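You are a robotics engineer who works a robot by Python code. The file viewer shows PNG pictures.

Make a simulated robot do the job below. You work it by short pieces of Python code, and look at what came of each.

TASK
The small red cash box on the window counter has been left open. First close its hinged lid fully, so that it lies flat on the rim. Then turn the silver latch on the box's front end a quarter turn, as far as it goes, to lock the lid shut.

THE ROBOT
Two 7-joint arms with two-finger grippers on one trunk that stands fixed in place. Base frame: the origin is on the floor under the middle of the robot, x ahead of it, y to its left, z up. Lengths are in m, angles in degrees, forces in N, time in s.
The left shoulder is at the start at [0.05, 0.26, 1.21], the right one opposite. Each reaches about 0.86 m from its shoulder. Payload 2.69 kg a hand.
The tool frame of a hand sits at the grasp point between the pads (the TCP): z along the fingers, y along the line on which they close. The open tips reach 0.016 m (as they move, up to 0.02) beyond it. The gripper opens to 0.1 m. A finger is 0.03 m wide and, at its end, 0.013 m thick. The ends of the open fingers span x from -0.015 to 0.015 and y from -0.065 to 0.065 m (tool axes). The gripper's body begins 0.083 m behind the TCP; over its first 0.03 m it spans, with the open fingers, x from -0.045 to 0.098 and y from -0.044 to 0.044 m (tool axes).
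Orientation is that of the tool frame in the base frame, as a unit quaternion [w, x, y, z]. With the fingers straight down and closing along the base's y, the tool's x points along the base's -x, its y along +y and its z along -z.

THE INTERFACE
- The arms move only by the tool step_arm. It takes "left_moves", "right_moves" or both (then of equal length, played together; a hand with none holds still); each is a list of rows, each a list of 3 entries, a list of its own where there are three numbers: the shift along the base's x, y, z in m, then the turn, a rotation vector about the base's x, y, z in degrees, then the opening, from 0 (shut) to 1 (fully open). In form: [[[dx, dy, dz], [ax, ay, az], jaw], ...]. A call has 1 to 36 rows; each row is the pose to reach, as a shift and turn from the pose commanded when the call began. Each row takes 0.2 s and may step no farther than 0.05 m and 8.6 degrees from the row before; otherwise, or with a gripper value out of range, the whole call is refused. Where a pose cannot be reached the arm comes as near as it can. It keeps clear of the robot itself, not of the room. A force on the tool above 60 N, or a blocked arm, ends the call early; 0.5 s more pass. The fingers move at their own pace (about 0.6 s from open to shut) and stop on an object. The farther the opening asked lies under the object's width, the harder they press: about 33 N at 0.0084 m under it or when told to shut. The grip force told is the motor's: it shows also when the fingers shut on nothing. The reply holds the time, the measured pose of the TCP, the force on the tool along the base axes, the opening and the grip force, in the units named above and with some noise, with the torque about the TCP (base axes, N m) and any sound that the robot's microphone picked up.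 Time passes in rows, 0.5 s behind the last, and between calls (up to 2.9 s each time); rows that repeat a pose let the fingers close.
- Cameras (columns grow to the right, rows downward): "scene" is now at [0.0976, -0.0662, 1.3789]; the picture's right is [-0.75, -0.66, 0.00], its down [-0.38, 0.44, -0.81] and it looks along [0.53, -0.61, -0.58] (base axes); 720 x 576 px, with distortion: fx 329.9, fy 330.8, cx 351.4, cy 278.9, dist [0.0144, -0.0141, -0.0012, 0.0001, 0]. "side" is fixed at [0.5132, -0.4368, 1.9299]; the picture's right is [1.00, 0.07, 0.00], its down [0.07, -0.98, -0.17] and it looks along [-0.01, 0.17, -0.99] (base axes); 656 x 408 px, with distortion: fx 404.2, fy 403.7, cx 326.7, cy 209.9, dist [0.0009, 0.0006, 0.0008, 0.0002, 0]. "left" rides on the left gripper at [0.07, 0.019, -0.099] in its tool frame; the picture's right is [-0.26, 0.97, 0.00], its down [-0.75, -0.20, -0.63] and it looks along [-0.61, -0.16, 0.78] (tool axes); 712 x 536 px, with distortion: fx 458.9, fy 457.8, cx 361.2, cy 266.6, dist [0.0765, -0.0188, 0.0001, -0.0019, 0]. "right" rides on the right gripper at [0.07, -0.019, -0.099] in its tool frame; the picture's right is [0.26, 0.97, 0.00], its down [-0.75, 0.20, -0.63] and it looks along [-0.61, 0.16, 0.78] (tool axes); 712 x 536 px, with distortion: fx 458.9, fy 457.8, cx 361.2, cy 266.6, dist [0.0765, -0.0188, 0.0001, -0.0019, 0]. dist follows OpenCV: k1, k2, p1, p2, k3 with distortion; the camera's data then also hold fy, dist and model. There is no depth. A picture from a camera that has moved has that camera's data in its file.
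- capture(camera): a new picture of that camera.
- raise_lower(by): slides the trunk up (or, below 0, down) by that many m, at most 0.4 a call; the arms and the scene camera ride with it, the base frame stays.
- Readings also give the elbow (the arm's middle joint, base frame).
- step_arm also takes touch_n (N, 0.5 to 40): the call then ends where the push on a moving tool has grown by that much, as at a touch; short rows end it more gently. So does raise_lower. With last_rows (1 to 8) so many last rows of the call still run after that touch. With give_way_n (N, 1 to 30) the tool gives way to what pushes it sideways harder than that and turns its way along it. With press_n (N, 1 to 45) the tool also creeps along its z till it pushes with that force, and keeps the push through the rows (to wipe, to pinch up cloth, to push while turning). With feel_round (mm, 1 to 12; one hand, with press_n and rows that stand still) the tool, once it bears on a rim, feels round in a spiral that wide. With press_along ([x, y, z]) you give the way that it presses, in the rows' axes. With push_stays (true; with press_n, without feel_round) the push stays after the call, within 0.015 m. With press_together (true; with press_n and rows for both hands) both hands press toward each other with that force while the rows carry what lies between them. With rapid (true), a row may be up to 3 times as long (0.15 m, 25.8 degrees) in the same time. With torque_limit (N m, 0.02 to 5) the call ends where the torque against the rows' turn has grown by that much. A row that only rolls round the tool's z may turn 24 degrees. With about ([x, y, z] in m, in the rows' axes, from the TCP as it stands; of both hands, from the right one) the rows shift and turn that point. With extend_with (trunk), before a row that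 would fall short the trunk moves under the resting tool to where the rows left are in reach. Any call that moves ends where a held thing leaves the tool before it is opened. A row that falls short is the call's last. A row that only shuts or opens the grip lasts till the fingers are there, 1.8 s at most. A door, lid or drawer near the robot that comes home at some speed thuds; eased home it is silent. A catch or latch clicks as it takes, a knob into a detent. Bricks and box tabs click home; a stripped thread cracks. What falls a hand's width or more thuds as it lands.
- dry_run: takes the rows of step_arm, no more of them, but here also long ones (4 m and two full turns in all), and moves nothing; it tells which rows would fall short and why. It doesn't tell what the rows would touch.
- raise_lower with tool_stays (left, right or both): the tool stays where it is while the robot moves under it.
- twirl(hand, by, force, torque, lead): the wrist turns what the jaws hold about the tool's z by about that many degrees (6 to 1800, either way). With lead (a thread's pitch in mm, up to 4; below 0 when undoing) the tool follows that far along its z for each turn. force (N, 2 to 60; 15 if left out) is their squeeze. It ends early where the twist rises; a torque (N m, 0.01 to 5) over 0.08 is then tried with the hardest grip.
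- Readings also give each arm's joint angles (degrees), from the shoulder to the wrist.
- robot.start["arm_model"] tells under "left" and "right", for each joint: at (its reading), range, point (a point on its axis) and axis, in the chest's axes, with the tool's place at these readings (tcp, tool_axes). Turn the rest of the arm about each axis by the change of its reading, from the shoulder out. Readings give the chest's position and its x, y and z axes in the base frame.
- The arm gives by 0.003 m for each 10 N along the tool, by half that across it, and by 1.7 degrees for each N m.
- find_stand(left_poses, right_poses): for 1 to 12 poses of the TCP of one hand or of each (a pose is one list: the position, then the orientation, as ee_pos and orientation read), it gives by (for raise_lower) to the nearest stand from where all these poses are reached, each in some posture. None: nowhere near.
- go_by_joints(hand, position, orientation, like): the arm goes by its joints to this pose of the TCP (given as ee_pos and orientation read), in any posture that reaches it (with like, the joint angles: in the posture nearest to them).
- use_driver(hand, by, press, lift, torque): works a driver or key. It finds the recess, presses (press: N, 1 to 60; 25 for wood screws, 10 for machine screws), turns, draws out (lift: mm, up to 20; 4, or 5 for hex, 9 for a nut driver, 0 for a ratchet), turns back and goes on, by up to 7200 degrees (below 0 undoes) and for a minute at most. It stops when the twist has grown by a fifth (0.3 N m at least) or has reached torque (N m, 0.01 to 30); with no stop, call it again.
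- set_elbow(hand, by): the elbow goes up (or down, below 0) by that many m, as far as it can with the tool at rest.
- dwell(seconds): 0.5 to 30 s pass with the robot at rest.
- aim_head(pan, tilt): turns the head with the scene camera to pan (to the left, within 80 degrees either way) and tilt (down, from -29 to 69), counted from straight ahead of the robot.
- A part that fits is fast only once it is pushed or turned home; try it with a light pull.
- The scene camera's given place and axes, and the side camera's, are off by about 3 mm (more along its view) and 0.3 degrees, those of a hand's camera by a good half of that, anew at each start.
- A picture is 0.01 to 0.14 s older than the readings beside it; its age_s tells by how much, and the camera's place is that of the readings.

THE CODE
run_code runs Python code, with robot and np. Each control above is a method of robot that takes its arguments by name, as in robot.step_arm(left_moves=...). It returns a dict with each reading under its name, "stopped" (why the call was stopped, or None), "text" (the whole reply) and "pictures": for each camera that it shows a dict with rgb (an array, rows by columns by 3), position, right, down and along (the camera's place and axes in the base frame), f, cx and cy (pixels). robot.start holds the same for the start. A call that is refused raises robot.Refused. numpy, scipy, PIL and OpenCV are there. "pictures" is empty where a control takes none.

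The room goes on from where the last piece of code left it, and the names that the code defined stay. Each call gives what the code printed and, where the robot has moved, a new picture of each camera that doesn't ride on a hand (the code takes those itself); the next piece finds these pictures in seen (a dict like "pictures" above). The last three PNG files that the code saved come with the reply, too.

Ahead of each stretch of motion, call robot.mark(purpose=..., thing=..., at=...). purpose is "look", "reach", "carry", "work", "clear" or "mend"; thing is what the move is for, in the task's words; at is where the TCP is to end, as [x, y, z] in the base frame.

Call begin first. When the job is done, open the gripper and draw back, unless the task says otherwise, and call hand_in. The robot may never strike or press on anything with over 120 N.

Request:
begin()

```text
The code runs in /workdir/runs/start0.
time: 0.0
left_ee_pos: [0.3703, -0.0716, 1.3172]
left_orientation: [0.0, 0.001, 1.0, -0.001]
left_ft_force: [0.7, 0.0, 0.2]
left_torque: [0.02, 0.02, -0.01]
left_gripper_width: 0.1002
left_finger_force: 0.0
left_joint angles: [128.4, -3.0, -81.4, 69.3, -54.8, 107.4, -99.1]
left_elbow: [0.305, 0.2206, 1.417]
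right_ee_pos: [0.3198, -0.4422, 1.2257]
right_orientation: [0.001, 0.001, 1.0, 0.0]
right_ft_force: [0.5, -0.2, -0.1]
right_torque: [-0.02, 0.01, 0.0]
right_gripper_width: 0.1003
right_finger_force: 0.1
right_joint angles: [16.5, 119.3, 5.4, 112.7, 125.3, -98.7, 22.6]
right_elbow: [0.0225, -0.5459, 1.3726]
trunk travel left (down, up): [-0.268, 0.055]
chest position: [0.0001, 0.0005, 1.2098]
chest axes: [[1.0, -0.0002, 0.0], [0.0002, 1.0, 0.0], [0.0, 0.0, 1.0]]
head pan, tilt: [-49.0, 35.6]
at 0 s; pictures: scene, side
```

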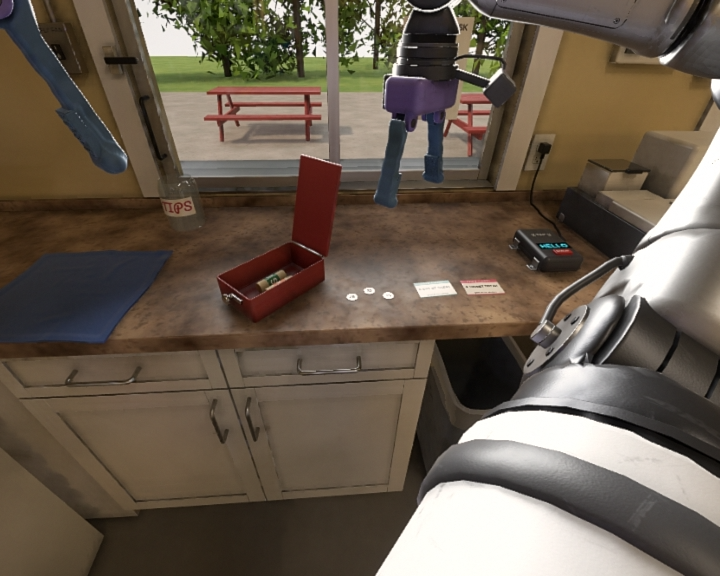

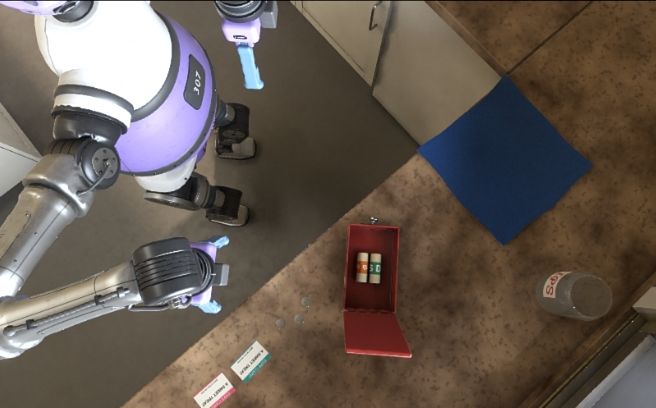

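```python
import numpy as np, cv2
from PIL import Image
print(robot.start.keys())
P=robot.start['pictures']
for k,v in P.items():
    print(k,{a:b for a,b in v.items() if a!='rgb'})
print(robot.start['arm_model'])
def crop(p,box,s,name):
    im=Image.fromarray(np.asarray(p['rgb']).astype(np.uint8)).crop(box)
    im=im.resize((im.width*s,im.height*s),Image.BICUBIC); im.save(name)
crop(P['scene'],(200,140,360,330),6,'a.png')
crop(P['side'],(320,200,440,370),6,'b.png')
r=robot.capture(camera='right'); print(r.keys())
crop(r['pictures']['right'],(0,0,712,536),1,'c.png')
```

```text
dict_keys(['stopped', 'text', 'time', 'left_ee_pos', 'left_orientation', 'left_ft_force', 'left_torque', 'left_gripper_width', 'left_finger_force', 'left_joint angles', 'left_elbow', 'right_ee_pos', 'right_orientation', 'right_ft_force', 'right_torque', 'right_gripper_width', 'right_finger_force', 'right_joint angles', 'right_elbow', 'trunk travel left (down, up)', 'chest position', 'chest axes', 'head pan, tilt', 'pictures', 'arm_model'])
scene {'position': array([ 0.0976, -0.0662,  1.3789]), 'right': array([-0.7548, -0.656 ,  0.    ]), 'down': array([-0.3822,  0.4398, -0.8127]), 'along': array([ 0.5331, -0.6134, -0.5827]), 'f': 329.9, 'cx': 351.4, 'cy': 278.9, 'fy': 330.8, 'dist': array([ 0.0144, -0.0141, -0.0012,  0.0001,  0.    ]), 'model': 'radial', 'age_s': 0.037}
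right {'position': array([ 0.2477, -0.4599,  1.3258]), 'right': array([-0.2561,  0.9667, -0.0018]), 'down': array([0.7496, 0.1998, 0.6311]), 'along': array([ 0.6104,  0.1602, -0.7757]), 'f': 458.9, 'cx': 361.2, 'cy': 266.6, 'fy': 457.8, 'dist': array([ 0.0765, -0.0188,  0.0001, -0.0019,  0.    ]), 'model': 'radial', 'age_s': 0.037}
left {'position': array([ 0.2999, -0.0541,  1.4173]), 'right': array([ 2.573e-01,  9.664e-01, -4.000e-04]), 'down': array([ 0.7501, -0.1995,  0.6305]), 'along': array([ 0.6091, -0.1625, -0.7762]), 'f': 458.9, 'cx': 361.2, 'cy': 266.6, 'fy': 457.8, 'dist': array([ 0.0765, -0.0188,  0.0001, -0.0019,  0.    ]), 'model': 'radial', 'age_s': 0.017}
side {'position': array([ 0.5132, -0.4368,  1.9299]), 'right': array([0.9973, 0.0734, 0.    ]), 'down': array([ 0.0723, -0.9832, -0.1674]), 'along': array([-0.0123,  0.1669, -0.9859]), 'f': 404.2, 'cx': 326.7, 'cy': 209.9, 'fy': 403.7, 'dist': array([0.0009, 0.0006, 0.0008, 0.0002, 0.    ]), 'model': 'radial', 'age_s': 0.068}
{'left': {'at': [128.4, -2.97, -81.35, 69.3, -54.81, 107.39, -99.1], 'range': [[-66.0, 170.0], [-23.0, 147.0], [-147.0, 147.0], [2.0, 144.0], [-164.0, 164.0], [-115.0, 115.0], [-172.0, 172.0]], 'point': [[0.05, 0.1914, 0.0], [0.05, 0.26, 0.0], [0.1275, 0.2549, 0.0614], [0.3056, 0.2232, 0.2064], [0.3367, 0.1328, 0.2481], [0.3698, -0.0722, 0.3134], [0.3698, -0.0722, 0.2584]], 'axis': [[0.0, -1.0, 0.0], [-0.6211, 0.0, 0.7837], [-0.7827, 0.0517, -0.6203], [0.608, -0.1502, -0.7796], [-0.1518, 0.9418, -0.2998], [0.9873, 0.1592, 0.0], [-0.0001, 0.0009, 1.0]], 'slides': [False, False, False, False, False, False, False], 'tcp': [0.3698, -0.0724, 0.1084], 'tool_axes': [[-1.0, -0.001, -0.0001], [-0.001, 1.0, -0.0009], [0.0001, -0.0009, -1.0]]}, 'right': {'at': [16.52, 119.29, 5.36, 112.72, 125.33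, -98.69, 22.61], 'range': [[-66.0, 170.0], [-23.0, 147.0], [-147.0, 147.0], [2.0, 144.0], [-164.0, 164.0], [-115.0, 115.0], [-172.0, 172.0]], 'point': [[0.05, -0.1914, 0.0], [0.05, -0.26, 0.0], [0.0362, -0.3463, 0.0464], [0.0227, -0.5469, 0.162], [0.1208, -0.5238, 0.189], [0.3195, -0.4413, 0.2221], [0.3195, -0.4414, 0.1671]], 'axis': [[0.0, -1.0, 0.0], [-0.9587, 0.0, -0.2843], [-0.1391, -0.8721, 0.4691], [-0.3364, 0.4871, 0.8059], [0.9128, 0.379, 0.1519], [0.3834, -0.9236, 0.0007], [0.0011, -0.0003, -1.0]], 'slides': [False, False, False, False, False, False, False], 'tcp': [0.3197, -0.4414, 0.0171], 'tool_axes': [[-1.0, 0.0013, -0.0011], [0.0013, 1.0, -0.0003], [0.0011, -0.0003, -1.0]]}}
dict_keys(['stopped', 'text', 'taken', 'pictures'])
at 0 s; pictures: a.png, b.png, c.png
```

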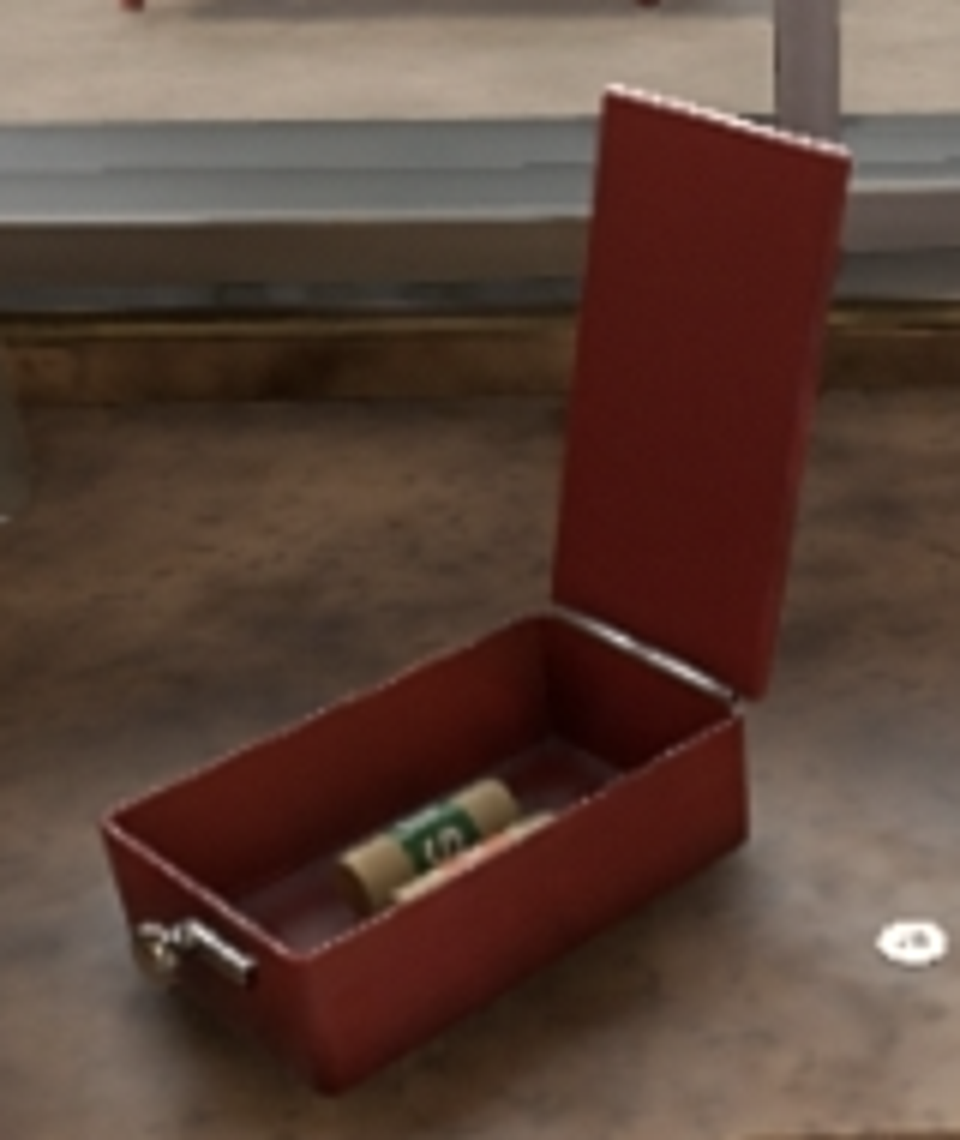

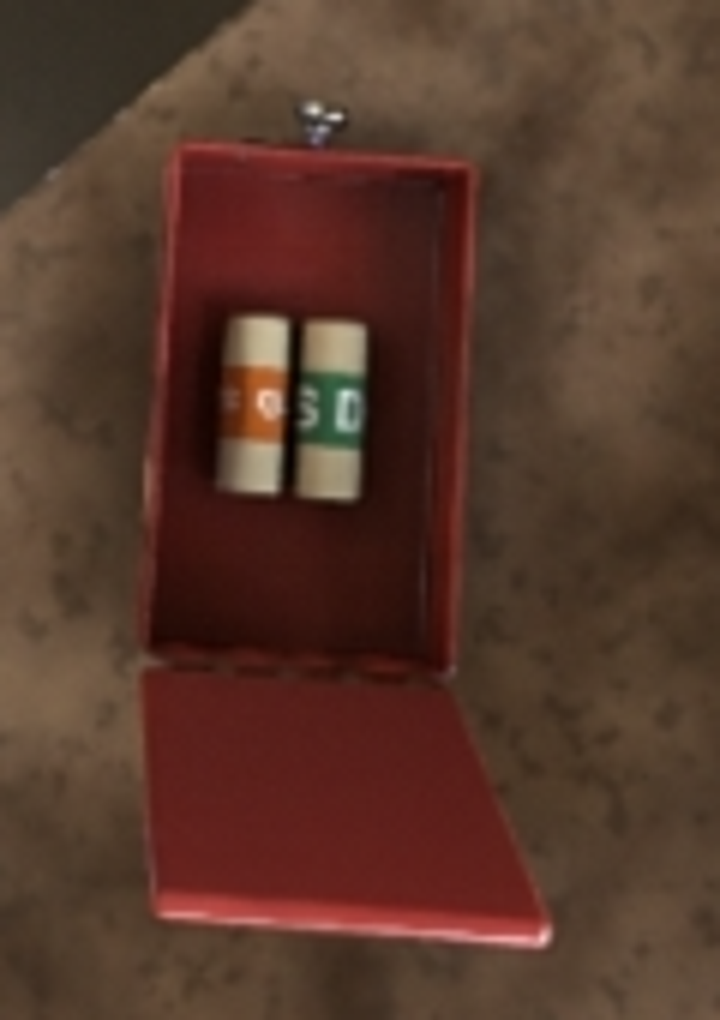

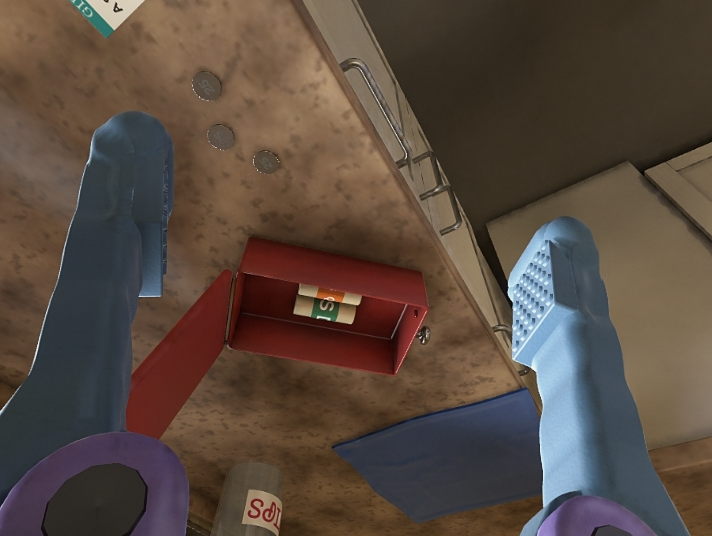

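```python
R0=r['pictures']['right']
L0=robot.capture(camera='left')['pictures']['left']
crop(L0,(0,0,712,536),1,'a.png')
crop(R0,(210,220,450,390),5,'b.png')
crop(P['scene'],(210,270,270,325),16,'c.png')
```

```text
at 0 s; pictures: a.png, b.png, c.png
```

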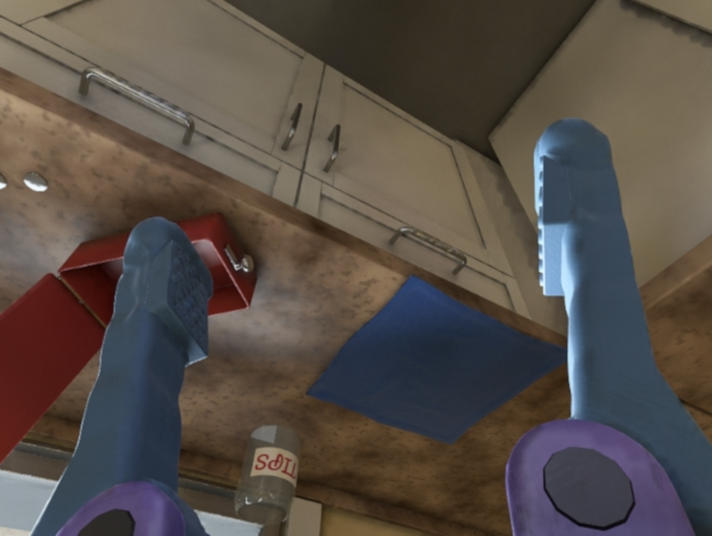

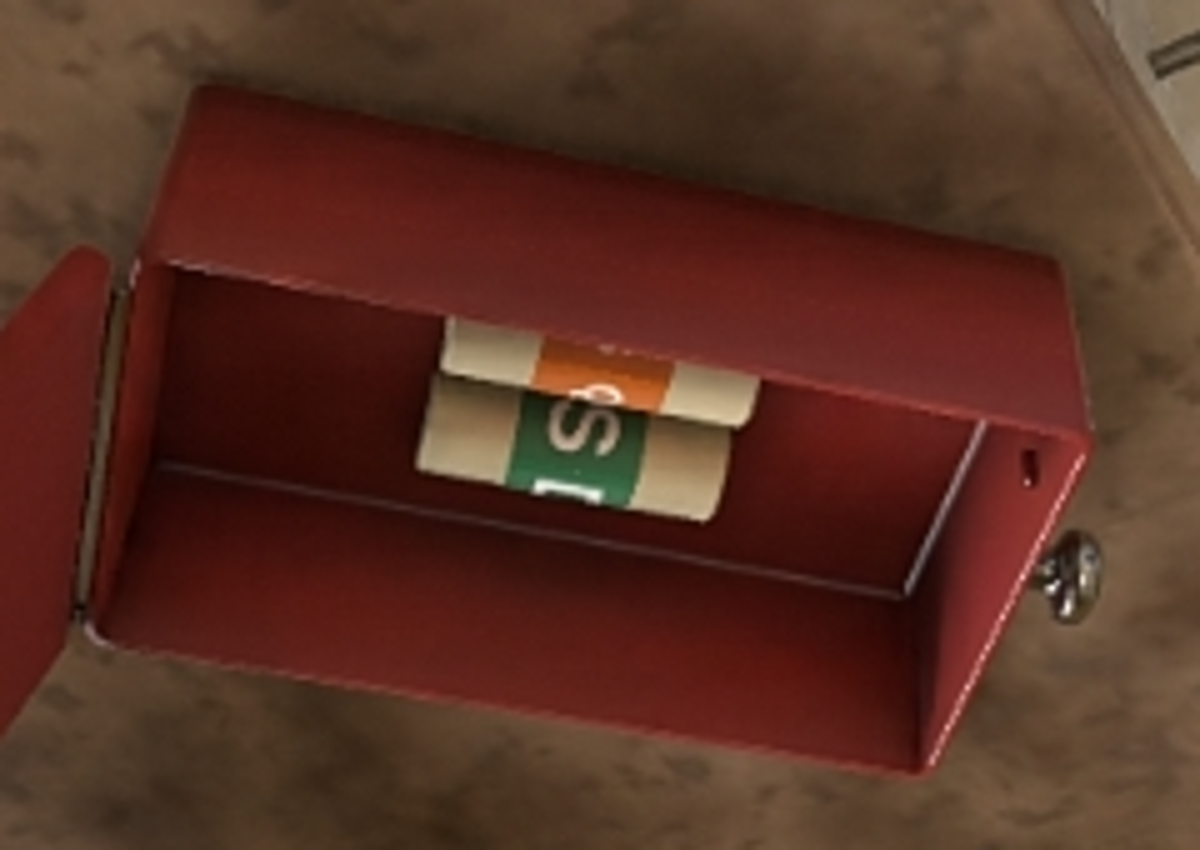

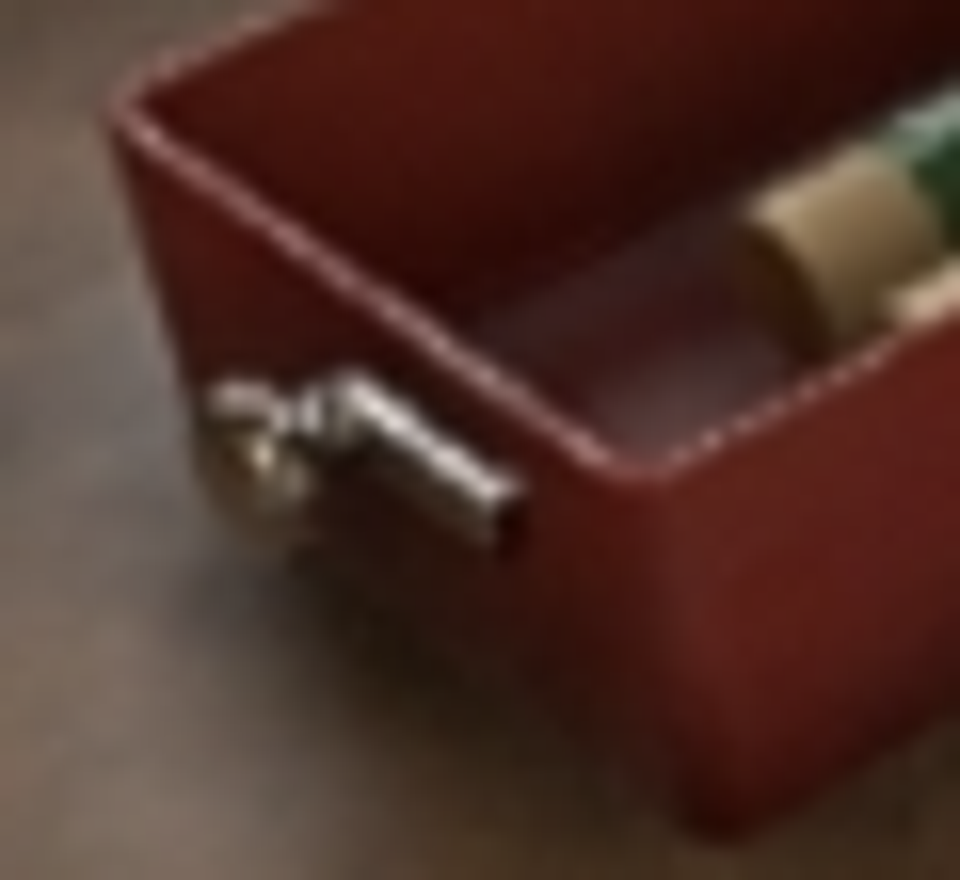

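```python
def K(p): return np.array([[p['f'],0,p['cx']],[0,p['fy'],p['cy']],[0,0,1.]])
def Rm(p): return np.array([p['right'],p['down'],p['along']])
def ray(p,uv):
    n=cv2.undistortPoints(np.array([[uv]],float),K(p),np.array(p['dist'],float))[0,0]
    d=Rm(p).T@np.array([n[0],n[1],1.]); return np.array(p['position']),d/np.linalg.norm(d)
def proj(p,X):
    X=np.atleast_2d(np.array(X,float)); c=(X-p['position'])@Rm(p).T
    return cv2.projectPoints(c,np.zeros(3),np.zeros(3),K(p),np.array(p['dist'],float))[0][:,0]
def tri(obs):
    A=np.zeros((3,3));b=np.zeros(3)
    for p,uv in obs:
        o,d=ray(p,uv);M=np.eye(3)-np.outer(d,d);A+=M;b+=M@o
    X=np.linalg.solve(A,b)
    return X,[np.round(proj(p,X)[0]-uv,1) for p,uv in obs]
def onz(p,uv,z):
    o,d=ray(p,uv);return o+d*(z-o[2])/d[2]
S0=P['scene'];D0=P['side']
sc=lambda x,y:(200+x/6-.5,140+y/6-.5)
sd=lambda x,y:(320+x/6-.5,200+y/6-.5)
rr=lambda x,y:(210+x/5-.5,220+y/5-.5)
pts={'front_near':[(S0,sc(305,962)),(D0,sd(176,146)),(R0,rr(1090,438))],
'front_far':[(S0,sc(102,822)),(D0,sd(476,161)),(R0,rr(928,772))],
'back_near':[(S0,sc(742,710)),(D0,sd(141,655)),(R0,rr(140,258))],
'back_far':[(S0,sc(540,612)),(D0,sd(455,675)),(R0,rr(88,638))],
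'lid_near':[(S0,sc(850,155)),(D0,sd(156,917))],
'lid_far':[(S0,sc(608,90)),(D0,sd(549,940))],
'knob':[(S0,sc(157,948)),(D0,sd(320,117)),(R0,rr(1075,577)),(L0,(247,263))],
'bot_front_near':[(S0,sc(330,1096)),(R0,rr(1060,260))],
'bot_back_near':[(S0,sc(749,838)),(R0,rr(200,86))],
}
for k,o in pts.items():
    X,e=tri(o);print(k,X.round(4),e)
crop(L0,(205,225,270,295),14,'a.png')
crop(R0,(400,300,445,355),18,'b.png')
crop(D0,(355,210,395,235),24,'c.png')
```

```text
front_near [ 0.5563 -0.3064  0.9821] [array([1.1, 1.1]), array([0.1, 0.3]), array([0.7, 2.6])]
front_far [ 0.674  -0.3047  0.9809] [array([0.6, 1.5]), array([-0.2,  0.7]), array([0.6, 3.3])]
back_near [ 0.5561 -0.5017  0.9837] [array([1.4, 0.7]), array([ 0.4, -0. ]), array([0.9, 2.6])]
back_far [ 0.6748 -0.5021  0.9808] [array([0.7, 1. ]), array([-0.1,  0.7]), array([1.1, 2.8])]
lid_near [ 0.5566 -0.5636  1.1755] [array([ 0.3, -0. ]), array([ 0.2, -0.2])]
lid_far [ 0.6736 -0.5609  1.1763] [array([ 0.5, -0. ]), array([ 0.4, -0.5])]
knob [ 0.6139 -0.2872  0.9661] [array([1.6, 2.2]), array([ 0.1, -0.2]), array([0.7, 2.7]), array([-0.8,  1.7])]
bot_front_near [ 0.5591 -0.3065  0.9224] [array([1.4, 1.4]), array([0. , 3.3])]
bot_back_near [ 0.5585 -0.5022  0.9232] [array([0.8, 0.8]), array([0.1, 2.5])]
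at 0 s; pictures: a.png, b.png, c.png
```

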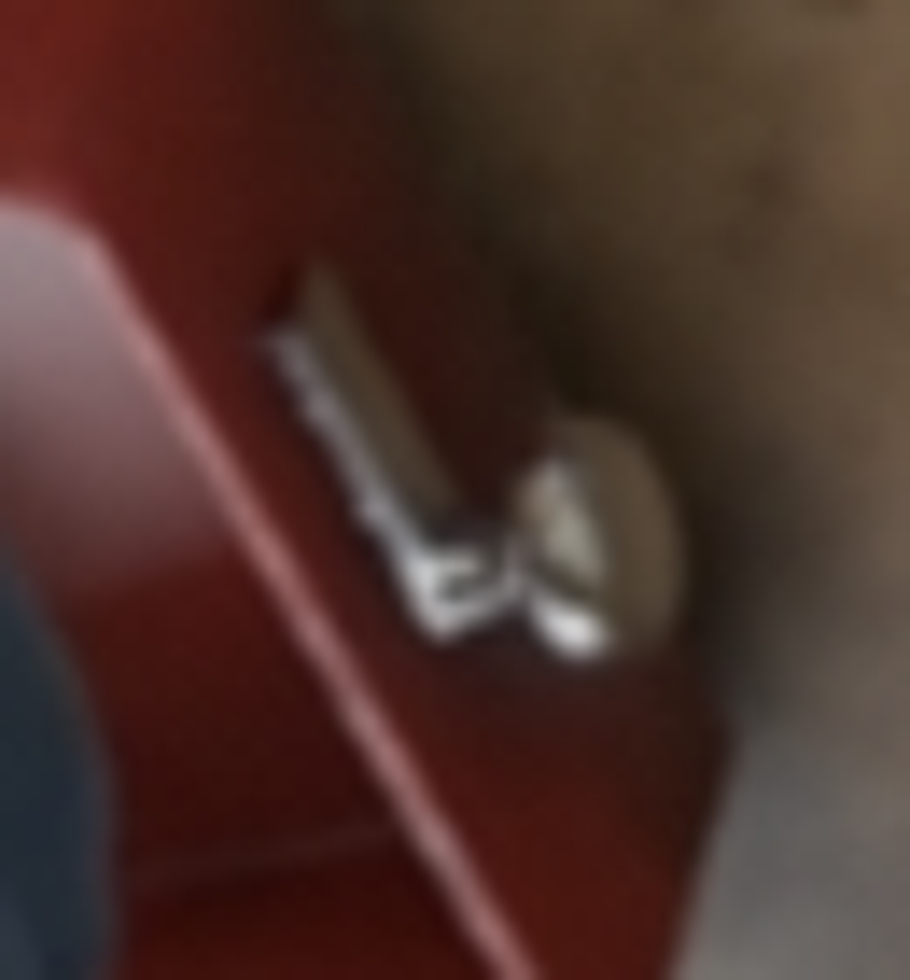

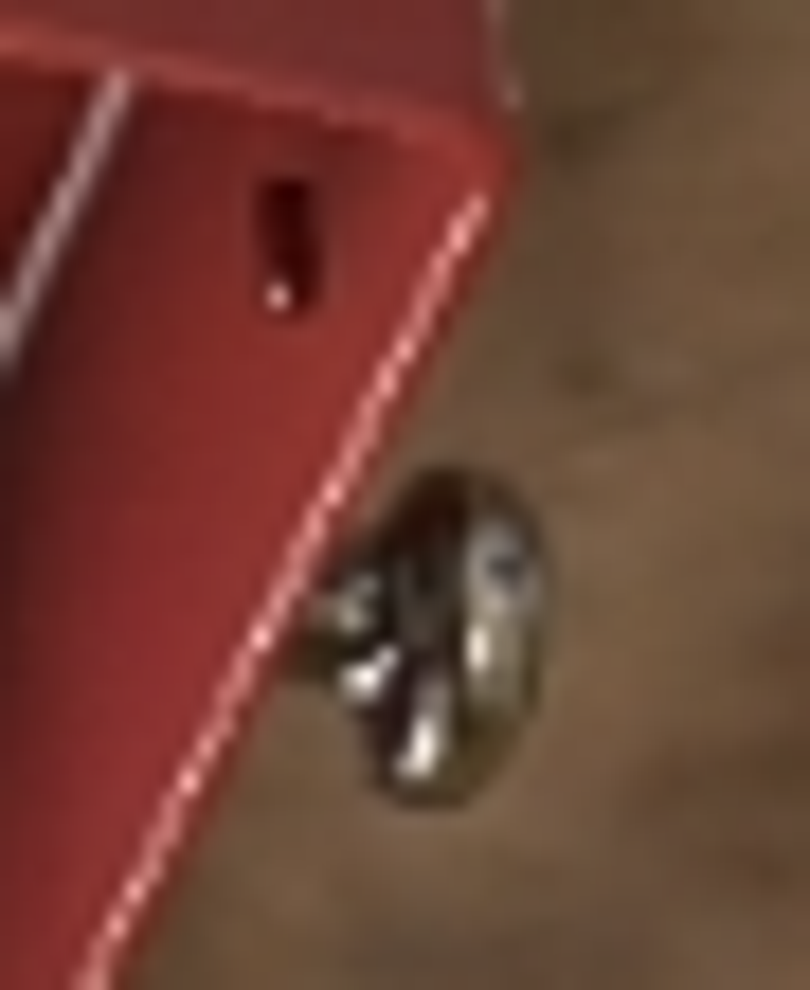

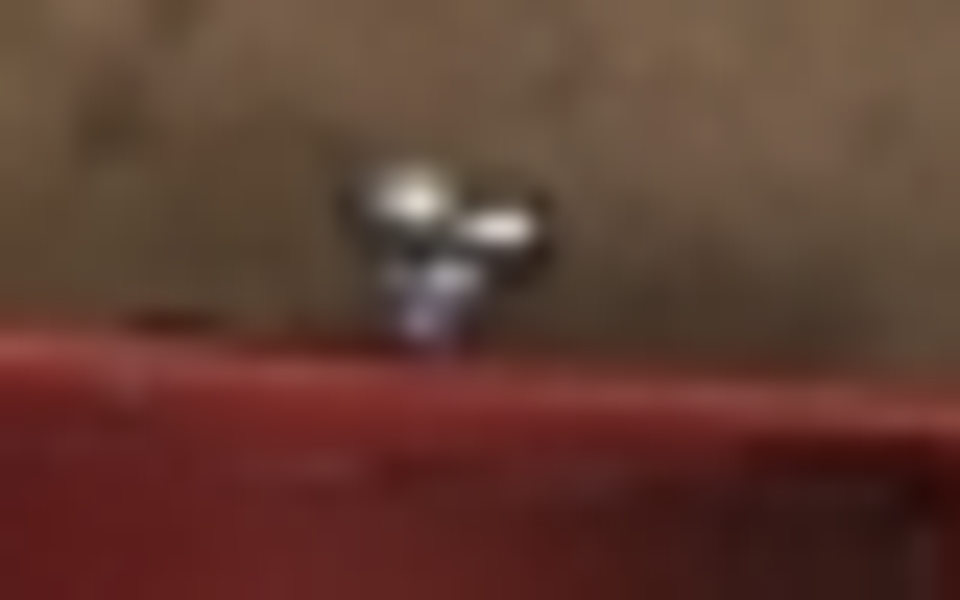

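```python
from scipy.spatial.transform import Rotation as Rot, Slerp
def q2R(q): return Rot.from_quat([q[1],q[2],q[3],q[0]])
def R2q(R):
    q=R.as_quat();return [q[3],q[0],q[1],q[2]]
for uv in [(122,407),(250,296),(328,229),(362,200),(418,150),(503,74),(430,2),(575,296)]:
    print(uv,onz(D0,uv,0.92).round(3))
print('hinge near',tri([(S0,sc(733,694)),(R0,rr(120,292))]))
print('hinge far',tri([(S0,sc(560,610)),(R0,rr(84,605))]))
for k in ['back_near','back_far','front_near','front_far']:
    print(k,tri([pts[k][0],pts[k][2]])[0].round(4),tri([pts[k][0],pts[k][1]])[0].round(4),tri([pts[k][1],pts[k][2]])[0].round(4))
print('arm end',tri([(S0,(210+505/16-.5,270+520/16-.5)),(L0,(205+298/14-.5,225+300/14-.5))]))
print('arm root',tri([(S0,(210+345/16-.5,270+410/16-.5)),(L0,(205+450/14-.5,225+570/14-.5))]))
print('knob',tri([(S0,(210+255/16-.5,270+460/16-.5)),(L0,(205+595/14-.5,225+535/14-.5)),(R0,(400+450/18-.5,300+640/18-.5)),(D0,(355+448/24-.5,210+218/24-.5))]))
crop(R0,(490,200,620,380),6,'a.png')
crop(R0,(70,100,200,310),5,'b.png')
```

```text
(122, 407) [ 0.058 -0.767  0.92 ]
(250, 296) [ 0.329 -0.493  0.92 ]
(328, 229) [ 0.507 -0.314  0.92 ]
(362, 200) [ 0.588 -0.234  0.92 ]
(418, 150) [ 0.726 -0.091  0.92 ]
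(503, 74) [0.946 0.139 0.92 ]
(430, 2) [0.744 0.341 0.92 ]
(575, 296) [ 1.121 -0.434  0.92 ]
hinge near (array([ 0.56593714, -0.5053549 ,  0.98441679]), [array([0.9, 1. ]), array([-0.,  3.])])
hinge far (array([ 0.66345844, -0.50490609,  0.98324268]), [array([1.2, 1.5]), array([-0.3,  4.1])])
back_near [ 0.5587 -0.5028  0.9815] [ 0.5563 -0.5003  0.9863] [ 0.5553 -0.5026  0.9811]
back_far [ 0.6767 -0.5038  0.9793] [ 0.6744 -0.5003  0.9844] [ 0.6756 -0.5026  0.9765]
front_near [ 0.5573 -0.3068  0.9813] [ 0.5563 -0.3056  0.9852] [ 0.5564 -0.306   0.978 ]
front_far [ 0.6737 -0.3056  0.9809] [ 0.6734 -0.3039  0.9853] [ 0.6758 -0.3033  0.9746]
arm end (array([ 0.57380258, -0.29375514,  0.97711952]), [array([-0.3,  0.3]), array([-0.6,  0.2])])
arm root (array([ 0.6009301 , -0.29094607,  0.98169348]), [array([-0.1,  0.1]), array([-0.3,  0.1])])
knob (array([ 0.61444443, -0.28666408,  0.96516682]), [array([1.5, 1.8]), array([-0.1,  1.7]), array([0.9, 2.3]), array([-0. ,  0.1])])
at 0 s; pictures: a.png, b.png
```

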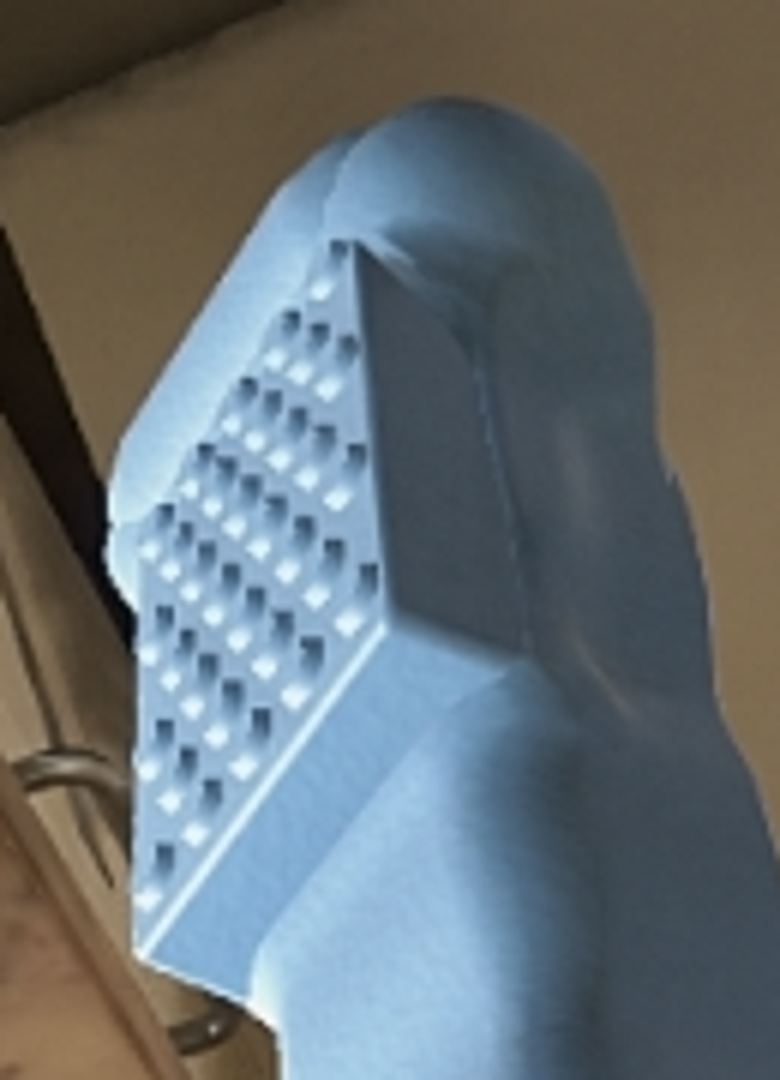

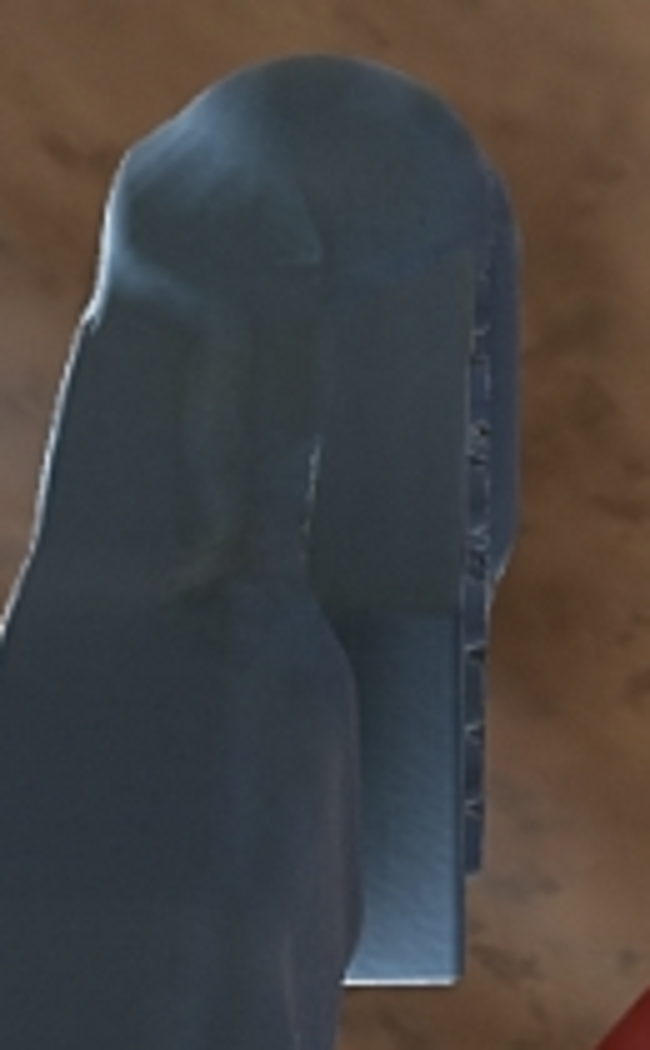

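```python
st=robot.start
p0=np.array(st['right_ee_pos']);Rr0=q2R(st['right_orientation'])
for uv in [(355,242),(388,622),(140,955),(135,590),(110,500)]:
    o,d=ray(R0,(490+uv[0]/6-.5,200+uv[1]/6-.5))
    o=Rr0.inv().apply(o-p0);d=Rr0.inv().apply(d)
    print(uv,(o+d*(0.0505-o[1])/d[1]).round(4))
print('cam in tool',o)
def frame(z,y):
    z=np.array(z,float);z/=np.linalg.norm(z);y=np.array(y,float);y-=z*(y@z);y/=np.linalg.norm(y)
    return Rot.from_matrix(np.array([np.cross(y,z),y,z]).T)
rv=lambda a,d:Rot.from_rotvec(np.array(a,float)/np.linalg.norm(a)*np.radians(d))
H=np.array([0.5565,-0.505,0.986])
def lidpose(a,r=0.172,dx=0.0):
    Q=rv([1,0,0],a)
    return H+Q.apply([dx,r,0]),Q*frame([1,0,0],[0,0,-1])
def rows_from(pc,Rc,poses):
    return [[list(map(float,p-pc)),list(map(float,(R*Rc.inv()).as_rotvec(degrees=True))),float(j)] for p,R,j in poses]
KN=np.array([0.6145,-0.287,0.9655])
def knobpose(th,phi,back=0.0,flip=False,off=0.008):
    R=rv([0,0,1],th)*frame([0,-1,0],[0,0,1 if flip else -1])
    R=rv([0,1,0],phi)*R
    return KN-R.apply([0,0,off])+np.array([0,back,0]),R
print(lidpose(107)[1].as_matrix().round(2),lidpose(0)[1].as_matrix().round(2),knobpose(0,0)[1].as_matrix().round(2),knobpose(0,90)[1].as_matrix().round(2),sep='\n')
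seq=[(*lidpose(107,dx=-0.05),0.4),(*lidpose(107),0.2)]+[(*lidpose(a),0.2) for a in (80,55,30,5)]+[(*lidpose(5,dx=-0.05),0.2)]
print(robot.dry_run(right_moves=rows_from(p0,Rr0,seq))['text'])
for th in (0,15,30):
  for ph0 in (-180,-135,-90,-45,0,45,90,135):
    ps=[list(map(float,list(p)+R2q(R))) for p,R in [knobpose(0,ph0+d) for d in (0,45,95)]]
    if th: 
        ps=[]
        for d in (0,45,95):
            R=rv([0,1,0],d)*rv([0,0,1],th)*knobpose(0,ph0)[1]; ps.append(list(map(float,list(KN-R.apply([0,0,.008]))+R2q(R))))
    a=robot.find_stand(right_poses=ps);b=robot.find_stand(left_poses=ps)
    print(th,ph0,a['text'][:80].replace('\n',' '),'|',b['text'][:80].replace('\n',' '))
```

```text
(355, 242) [0.0136 0.0505 0.0026]
(388, 622) [ 0.0057  0.0505 -0.0144]
(140, 955) [-0.017   0.0505 -0.0142]
(135, 590) [-0.0083  0.0505  0.0021]
(110, 500) [-0.0076  0.0505  0.0083]
cam in tool [ 0.07186411 -0.01784396 -0.10024396]
[[ 0.    0.    1.  ]
 [ 0.29  0.96  0.  ]
 [-0.96  0.29  0.  ]]
[[ 0.  0.  1.]
 [-1.  0.  0.]
 [ 0. -1.  0.]]
[[-1.  0.  0.]
 [ 0.  0. -1.]
 [-0. -1.  0.]]
[[-0. -1.  0.]
 [ 0.  0. -1.]
 [ 1. -0.  0.]]
every row is in reach
0 -180 by: -0.2 | by: None
0 -135 by: -0.2 | by: None
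0 -90 by: -0.2 | by: None
0 -45 by: -0.2 | by: None
0 0 by: -0.2 | by: None
0 45 by: -0.2 | by: None
0 90 by: -0.2 | by: None
0 135 by: -0.2 | by: None
15 -180 by: -0.2 | by: None
15 -135 by: -0.2 | by: None
15 -90 by: -0.2 | by: None
15 -45 by: -0.2 | by: None
15 0 by: -0.2 | by: None
15 45 by: -0.2 | by: None
15 90 by: -0.2 | by: None
15 135 by: -0.2 | by: None
30 -180 by: -0.1 | by: None
30 -135 by: -0.1 | by: None
30 -90 by: -0.1 | by: None
30 -45 by: -0.1 | by: None
30 0 by: -0.1 | by: None
30 45 by: -0.1 | by: None
30 90 by: -0.1 | by: None
30 135 by: -0.1 | by: None
at 0 s; pictures: scene, side
```

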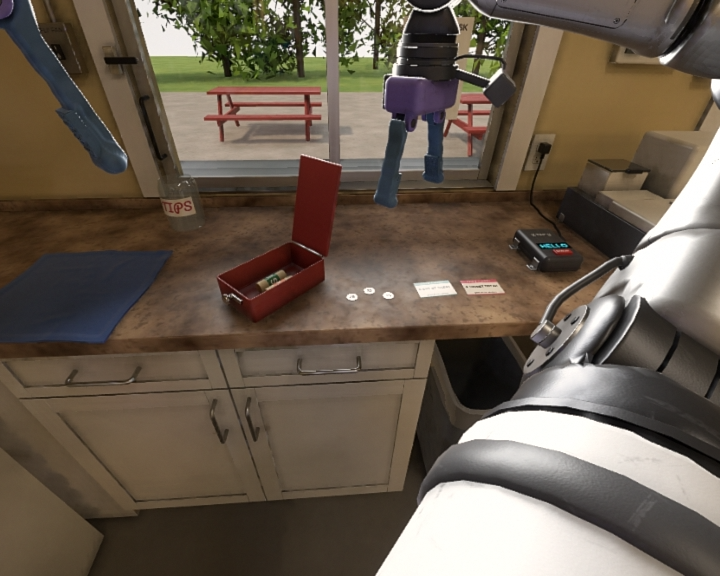

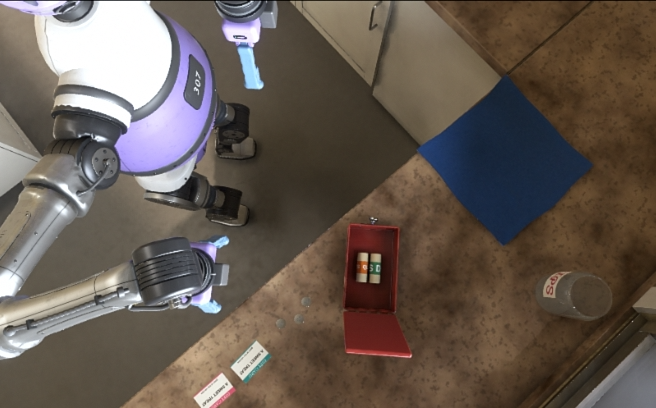

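```python
print('coins',[tri([(S0,a),(D0,b),(R0,c)])[0].round(4) for a,b,c in [((351.5,296.5),(306,301),(266,161)),((369,290.5),(298.5,319),(220,136)),((388,295),(280,323.5),(206,86))]])
from scipy.optimize import least_squares
AM=st['arm_model']['right']
def fk(q,hz=1.2098):
    R=Rot.identity();t=np.zeros(3);pts_=[]
    for i in range(7):
        pt=np.array(AM['point'][i]);pts_.append(R.apply(pt)+t+[0,0,hz])
        Q=rv(AM['axis'][i],q[i]-AM['at'][i])
        t=t+R.apply(pt-Q.apply(pt));R=R*Q
    return R.apply(AM['tcp'])+t+[0,0,hz],R*Rot.from_matrix(np.array(AM['tool_axes']).T),pts_
lo,hi=np.array(AM['range']).T
def ik(p,R,q0,hz=1.2098):
    def f(q):
        a,b,_=fk(q,hz);return np.r_[(a-p)*1000,(b*R.inv()).as_rotvec(degrees=True)*3,(q-q0)*0.01]
    s=least_squares(f,np.clip(q0,lo+3.1,hi-3.1),bounds=(lo+3,hi-3));return s.x,np.linalg.norm(s.fun[:6])
def kp(th,phi,back=0.):
    R=rv([0,1,0],phi)*rv([0,0,1],th)*frame([0,-1,0],[0,0,-1])
    return KN-R.apply([0.003,0,0.008+back]),R
for th,ph in [(20,0),(25,0),(30,0),(35,0),(40,0),(45,0),(30,-20),(35,-20)]:
    s2=seq+[(*kp(th,ph,0.06),0.5),(*kp(th,ph),0.5)]+[(*kp(th,ph+d),0.2) for d in (25,50,75,98)]
    print(th,ph,robot.dry_run(right_moves=rows_from(p0,Rr0,s2))['text'])
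    print([round(float(np.linalg.norm(p-R.apply([0,0,.205])-[.05,-.26,1.21])),3) for p,R,_ in s2[-6:]])
```

```text
coins [array([ 0.4667, -0.4953,  0.9232]), array([ 0.4524, -0.5387,  0.9226]), array([ 0.4093, -0.552 ,  0.9248])]
20 0 every row is in reach
[0.581, 0.578, 0.572, 0.58, 0.6, 0.625]
25 0 every row is in reach
[0.56, 0.562, 0.554, 0.564, 0.589, 0.621]
30 0 every row is in reach
[0.538, 0.545, 0.535, 0.548, 0.579, 0.617]
35 0 every row is in reach
[0.517, 0.529, 0.517, 0.532, 0.569, 0.613]
40 0 every row is in reach
[0.497, 0.513, 0.5, 0.517, 0.559, 0.61]
45 0 every row is in reach
[0.477, 0.499, 0.483, 0.503, 0.55, 0.606]
30 -20 every row is in reach
[0.567, 0.567, 0.541, 0.536, 0.553, 0.583]
35 -20 every row is in reach
[0.551, 0.555, 0.525, 0.518, 0.538, 0.574]
at 0 s; pictures: scene, side
```

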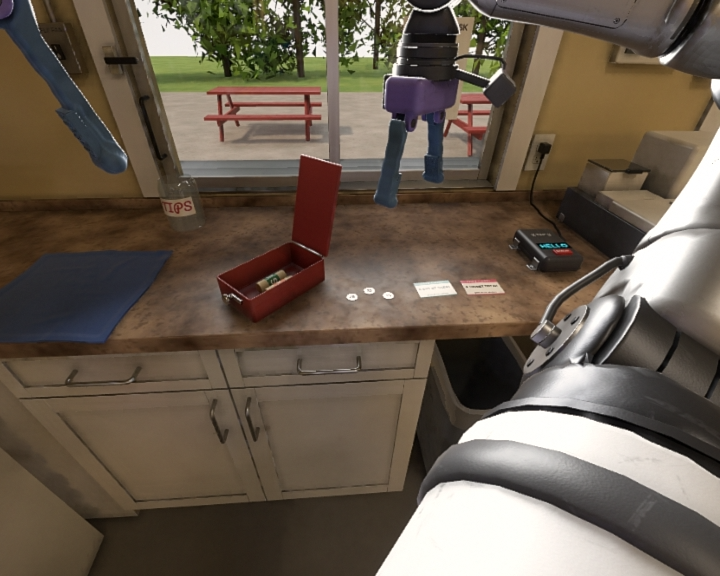

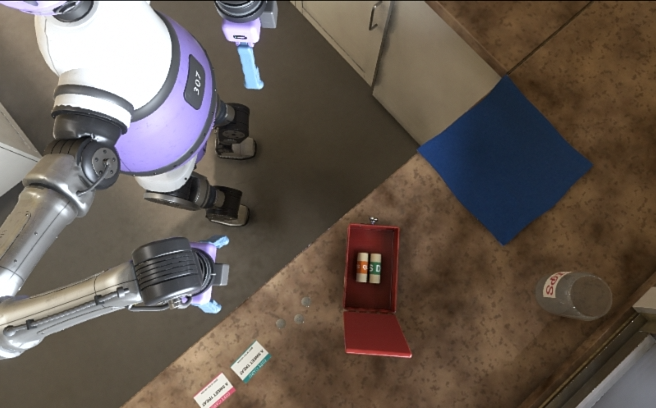

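```python
pc=p0.copy();Rc=Rot.from_quat([0,1,0,0]);jc=1.0
def go(poses,**kw):
    global pc,Rc,jc,last
    last=robot.step_arm(right_moves=rows_from(pc,Rc,poses),**kw)
    if last['stopped']:
        pc=np.array(last['right_ee_pos']);Rc=q2R(last['right_orientation'])
    else: pc,Rc=poses[-1][0].copy(),poses[-1][1]
    jc=poses[-1][2]
    print('\n'.join(l for l in last['text'].split('\n') if not l.startswith(('left','chest axes','head'))))
    print('stopped',last['stopped'],'err',(np.array(last['right_ee_pos'])-poses[-1][0]).round(4),(q2R(last['right_orientation'])*poses[-1][1].inv()).as_rotvec(degrees=True).round(2))
    return last
ease=lambda s:0.5-0.5*np.cos(np.pi*s)
def line(a,b,n,e=ease):
    out=[]
    for i in range(1,n+1):
        s=e(i/n);out.append((a[0]+(b[0]-a[0])*s,Rot.from_rotvec((b[1]*a[1].inv()).as_rotvec()*s)*a[1],a[2]+(b[2]-a[2])*s))
    return out
tgt=(*lidpose(106.5,dx=-0.055),0.45)
path=line((pc,Rc,jc),tgt,18)
print(robot.dry_run(right_moves=rows_from(pc,Rc,path))['text'])
robot.mark(purpose='reach',thing='hinged lid of the red cash box',at=list(map(float,tgt[0])))
o=go(path)
R1=robot.capture(camera='right')['pictures']['right']
crop(R1,(0,0,712,536),2,'a.png')
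```

```text
every row is in reach
time: 4.0
right_ee_pos: [0.5023, -0.5521, 1.1514]
right_orientation: [0.701, 0.102, 0.699, 0.102]
right_ft_force: [0.4, 0.8, -0.7]
right_torque: [0.0, 0.03, 0.0]
right_gripper_width: 0.0468
right_finger_force: 0.1
right_joint angles: [129.0, 110.9, -128.9, 114.1, 12.0, -8.2, 81.7]
right_elbow: [-0.0214, -0.574, 1.1358]
right joints allow a turn about the tool's z of: [160.0, -350.0]
trunk travel left (down, up): [-0.268, 0.055]
chest position: [0.0001, 0.0004, 1.2098]
stopped None err [0.0008 0.0018 0.0005] [ 0.08 -0.16 -0.02]
at 4 s; pictures: scene, side, a.png
```

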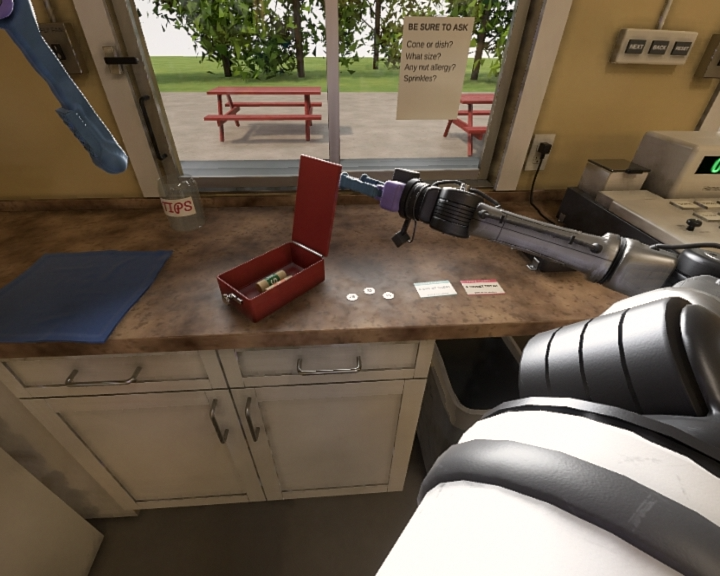

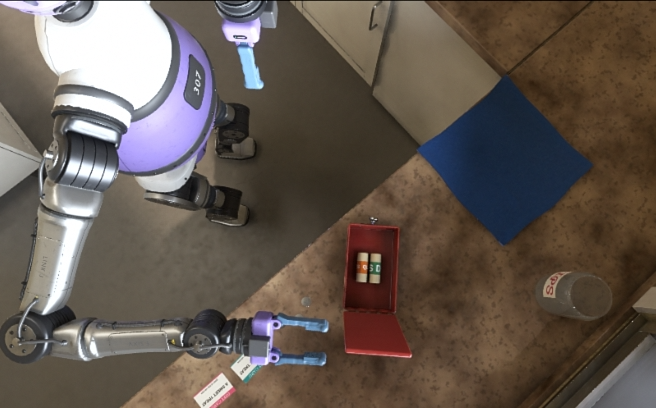

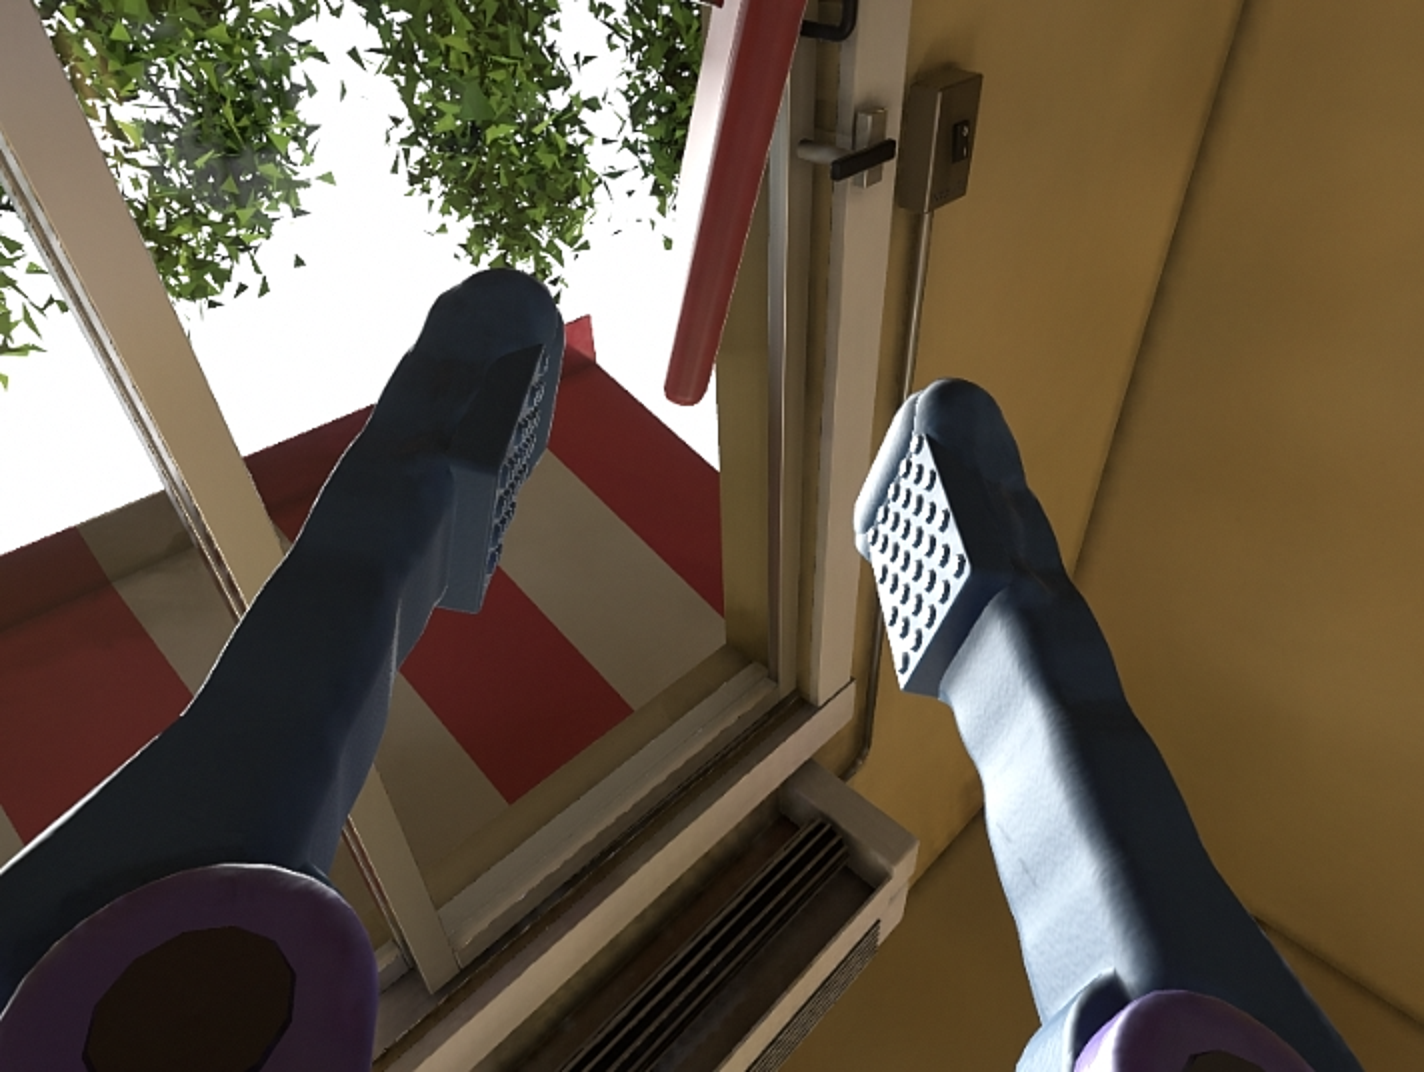

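```python
def onx(p,uv,x):
    o,d=ray(p,uv);return o+d*(x-o[0])/d[0]
h=lambda x,y:(x/2-.5,y/2-.5)
print(tri([(R1,h(684,398))]+pts['lid_near']))
for uv in [(666,388),(705,392),(684,403),(742,2),(804,2),(704,200),(753,200)]:
    X=onx(R1,h(*uv),0.558);d=X-H
    print(uv,X.round(4),'r',np.hypot(d[1],d[2]).round(4),'ang',np.degrees(np.arctan2(d[2],d[1])).round(2),'tool',Rc.inv().apply(X-pc).round(4))
print('far top',onx(R1,h(676,215),0.675))
print(R1['position'],pc+Rc.apply([0.07,-0.019,-0.099]))
crop(seen['side'],(240,290,430,380),6,'a.png')
print(proj(seen['side'],[pc+Rc.apply([0,s*0.03,0.019]) for s in (1,-1)]))
```

```text
(array([ 0.55738242, -0.56308798,  1.17371886]), [array([-4.5,  5.2]), array([-0.2,  0.8]), array([ 0.7, -0.7])])
(666, 388) [ 0.558  -0.5646  1.1695] r 0.1929 ang 107.99 tool [-0.0208 -0.005   0.0565]
(705, 392) [ 0.558  -0.5571  1.1706] r 0.1918 ang 105.75 tool [-0.0197  0.0025  0.0565]
(684, 403) [ 0.558  -0.5613  1.1729] r 0.1952 ang 106.76 tool [-0.0232 -0.0009  0.0565]
(742, 2) [ 0.558  -0.5486  1.1056] r 0.1273 ang 110.05 tool [ 0.0449 -0.0079  0.0565]
(804, 2) [ 0.558  -0.5396  1.1059] r 0.1248 ang 106.08 tool [0.0472 0.0009 0.0565]
(704, 200) [ 0.558  -0.5556  1.1338] r 0.1562 ang 108.89 tool [ 0.0159 -0.0065  0.0565]
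(753, 200) [ 0.558  -0.5473  1.134 ] r 0.154 ang 105.96 tool [0.018  0.0015 0.0565]
far top [ 0.675      -0.56793541  1.17873966]
[ 0.4018 -0.5504  1.0793] [ 0.4025     -0.55218714  1.07840332]
[[327.14127867 327.23845407]
 [324.86986666 358.07169741]]
at 4 s; pictures: a.png
```

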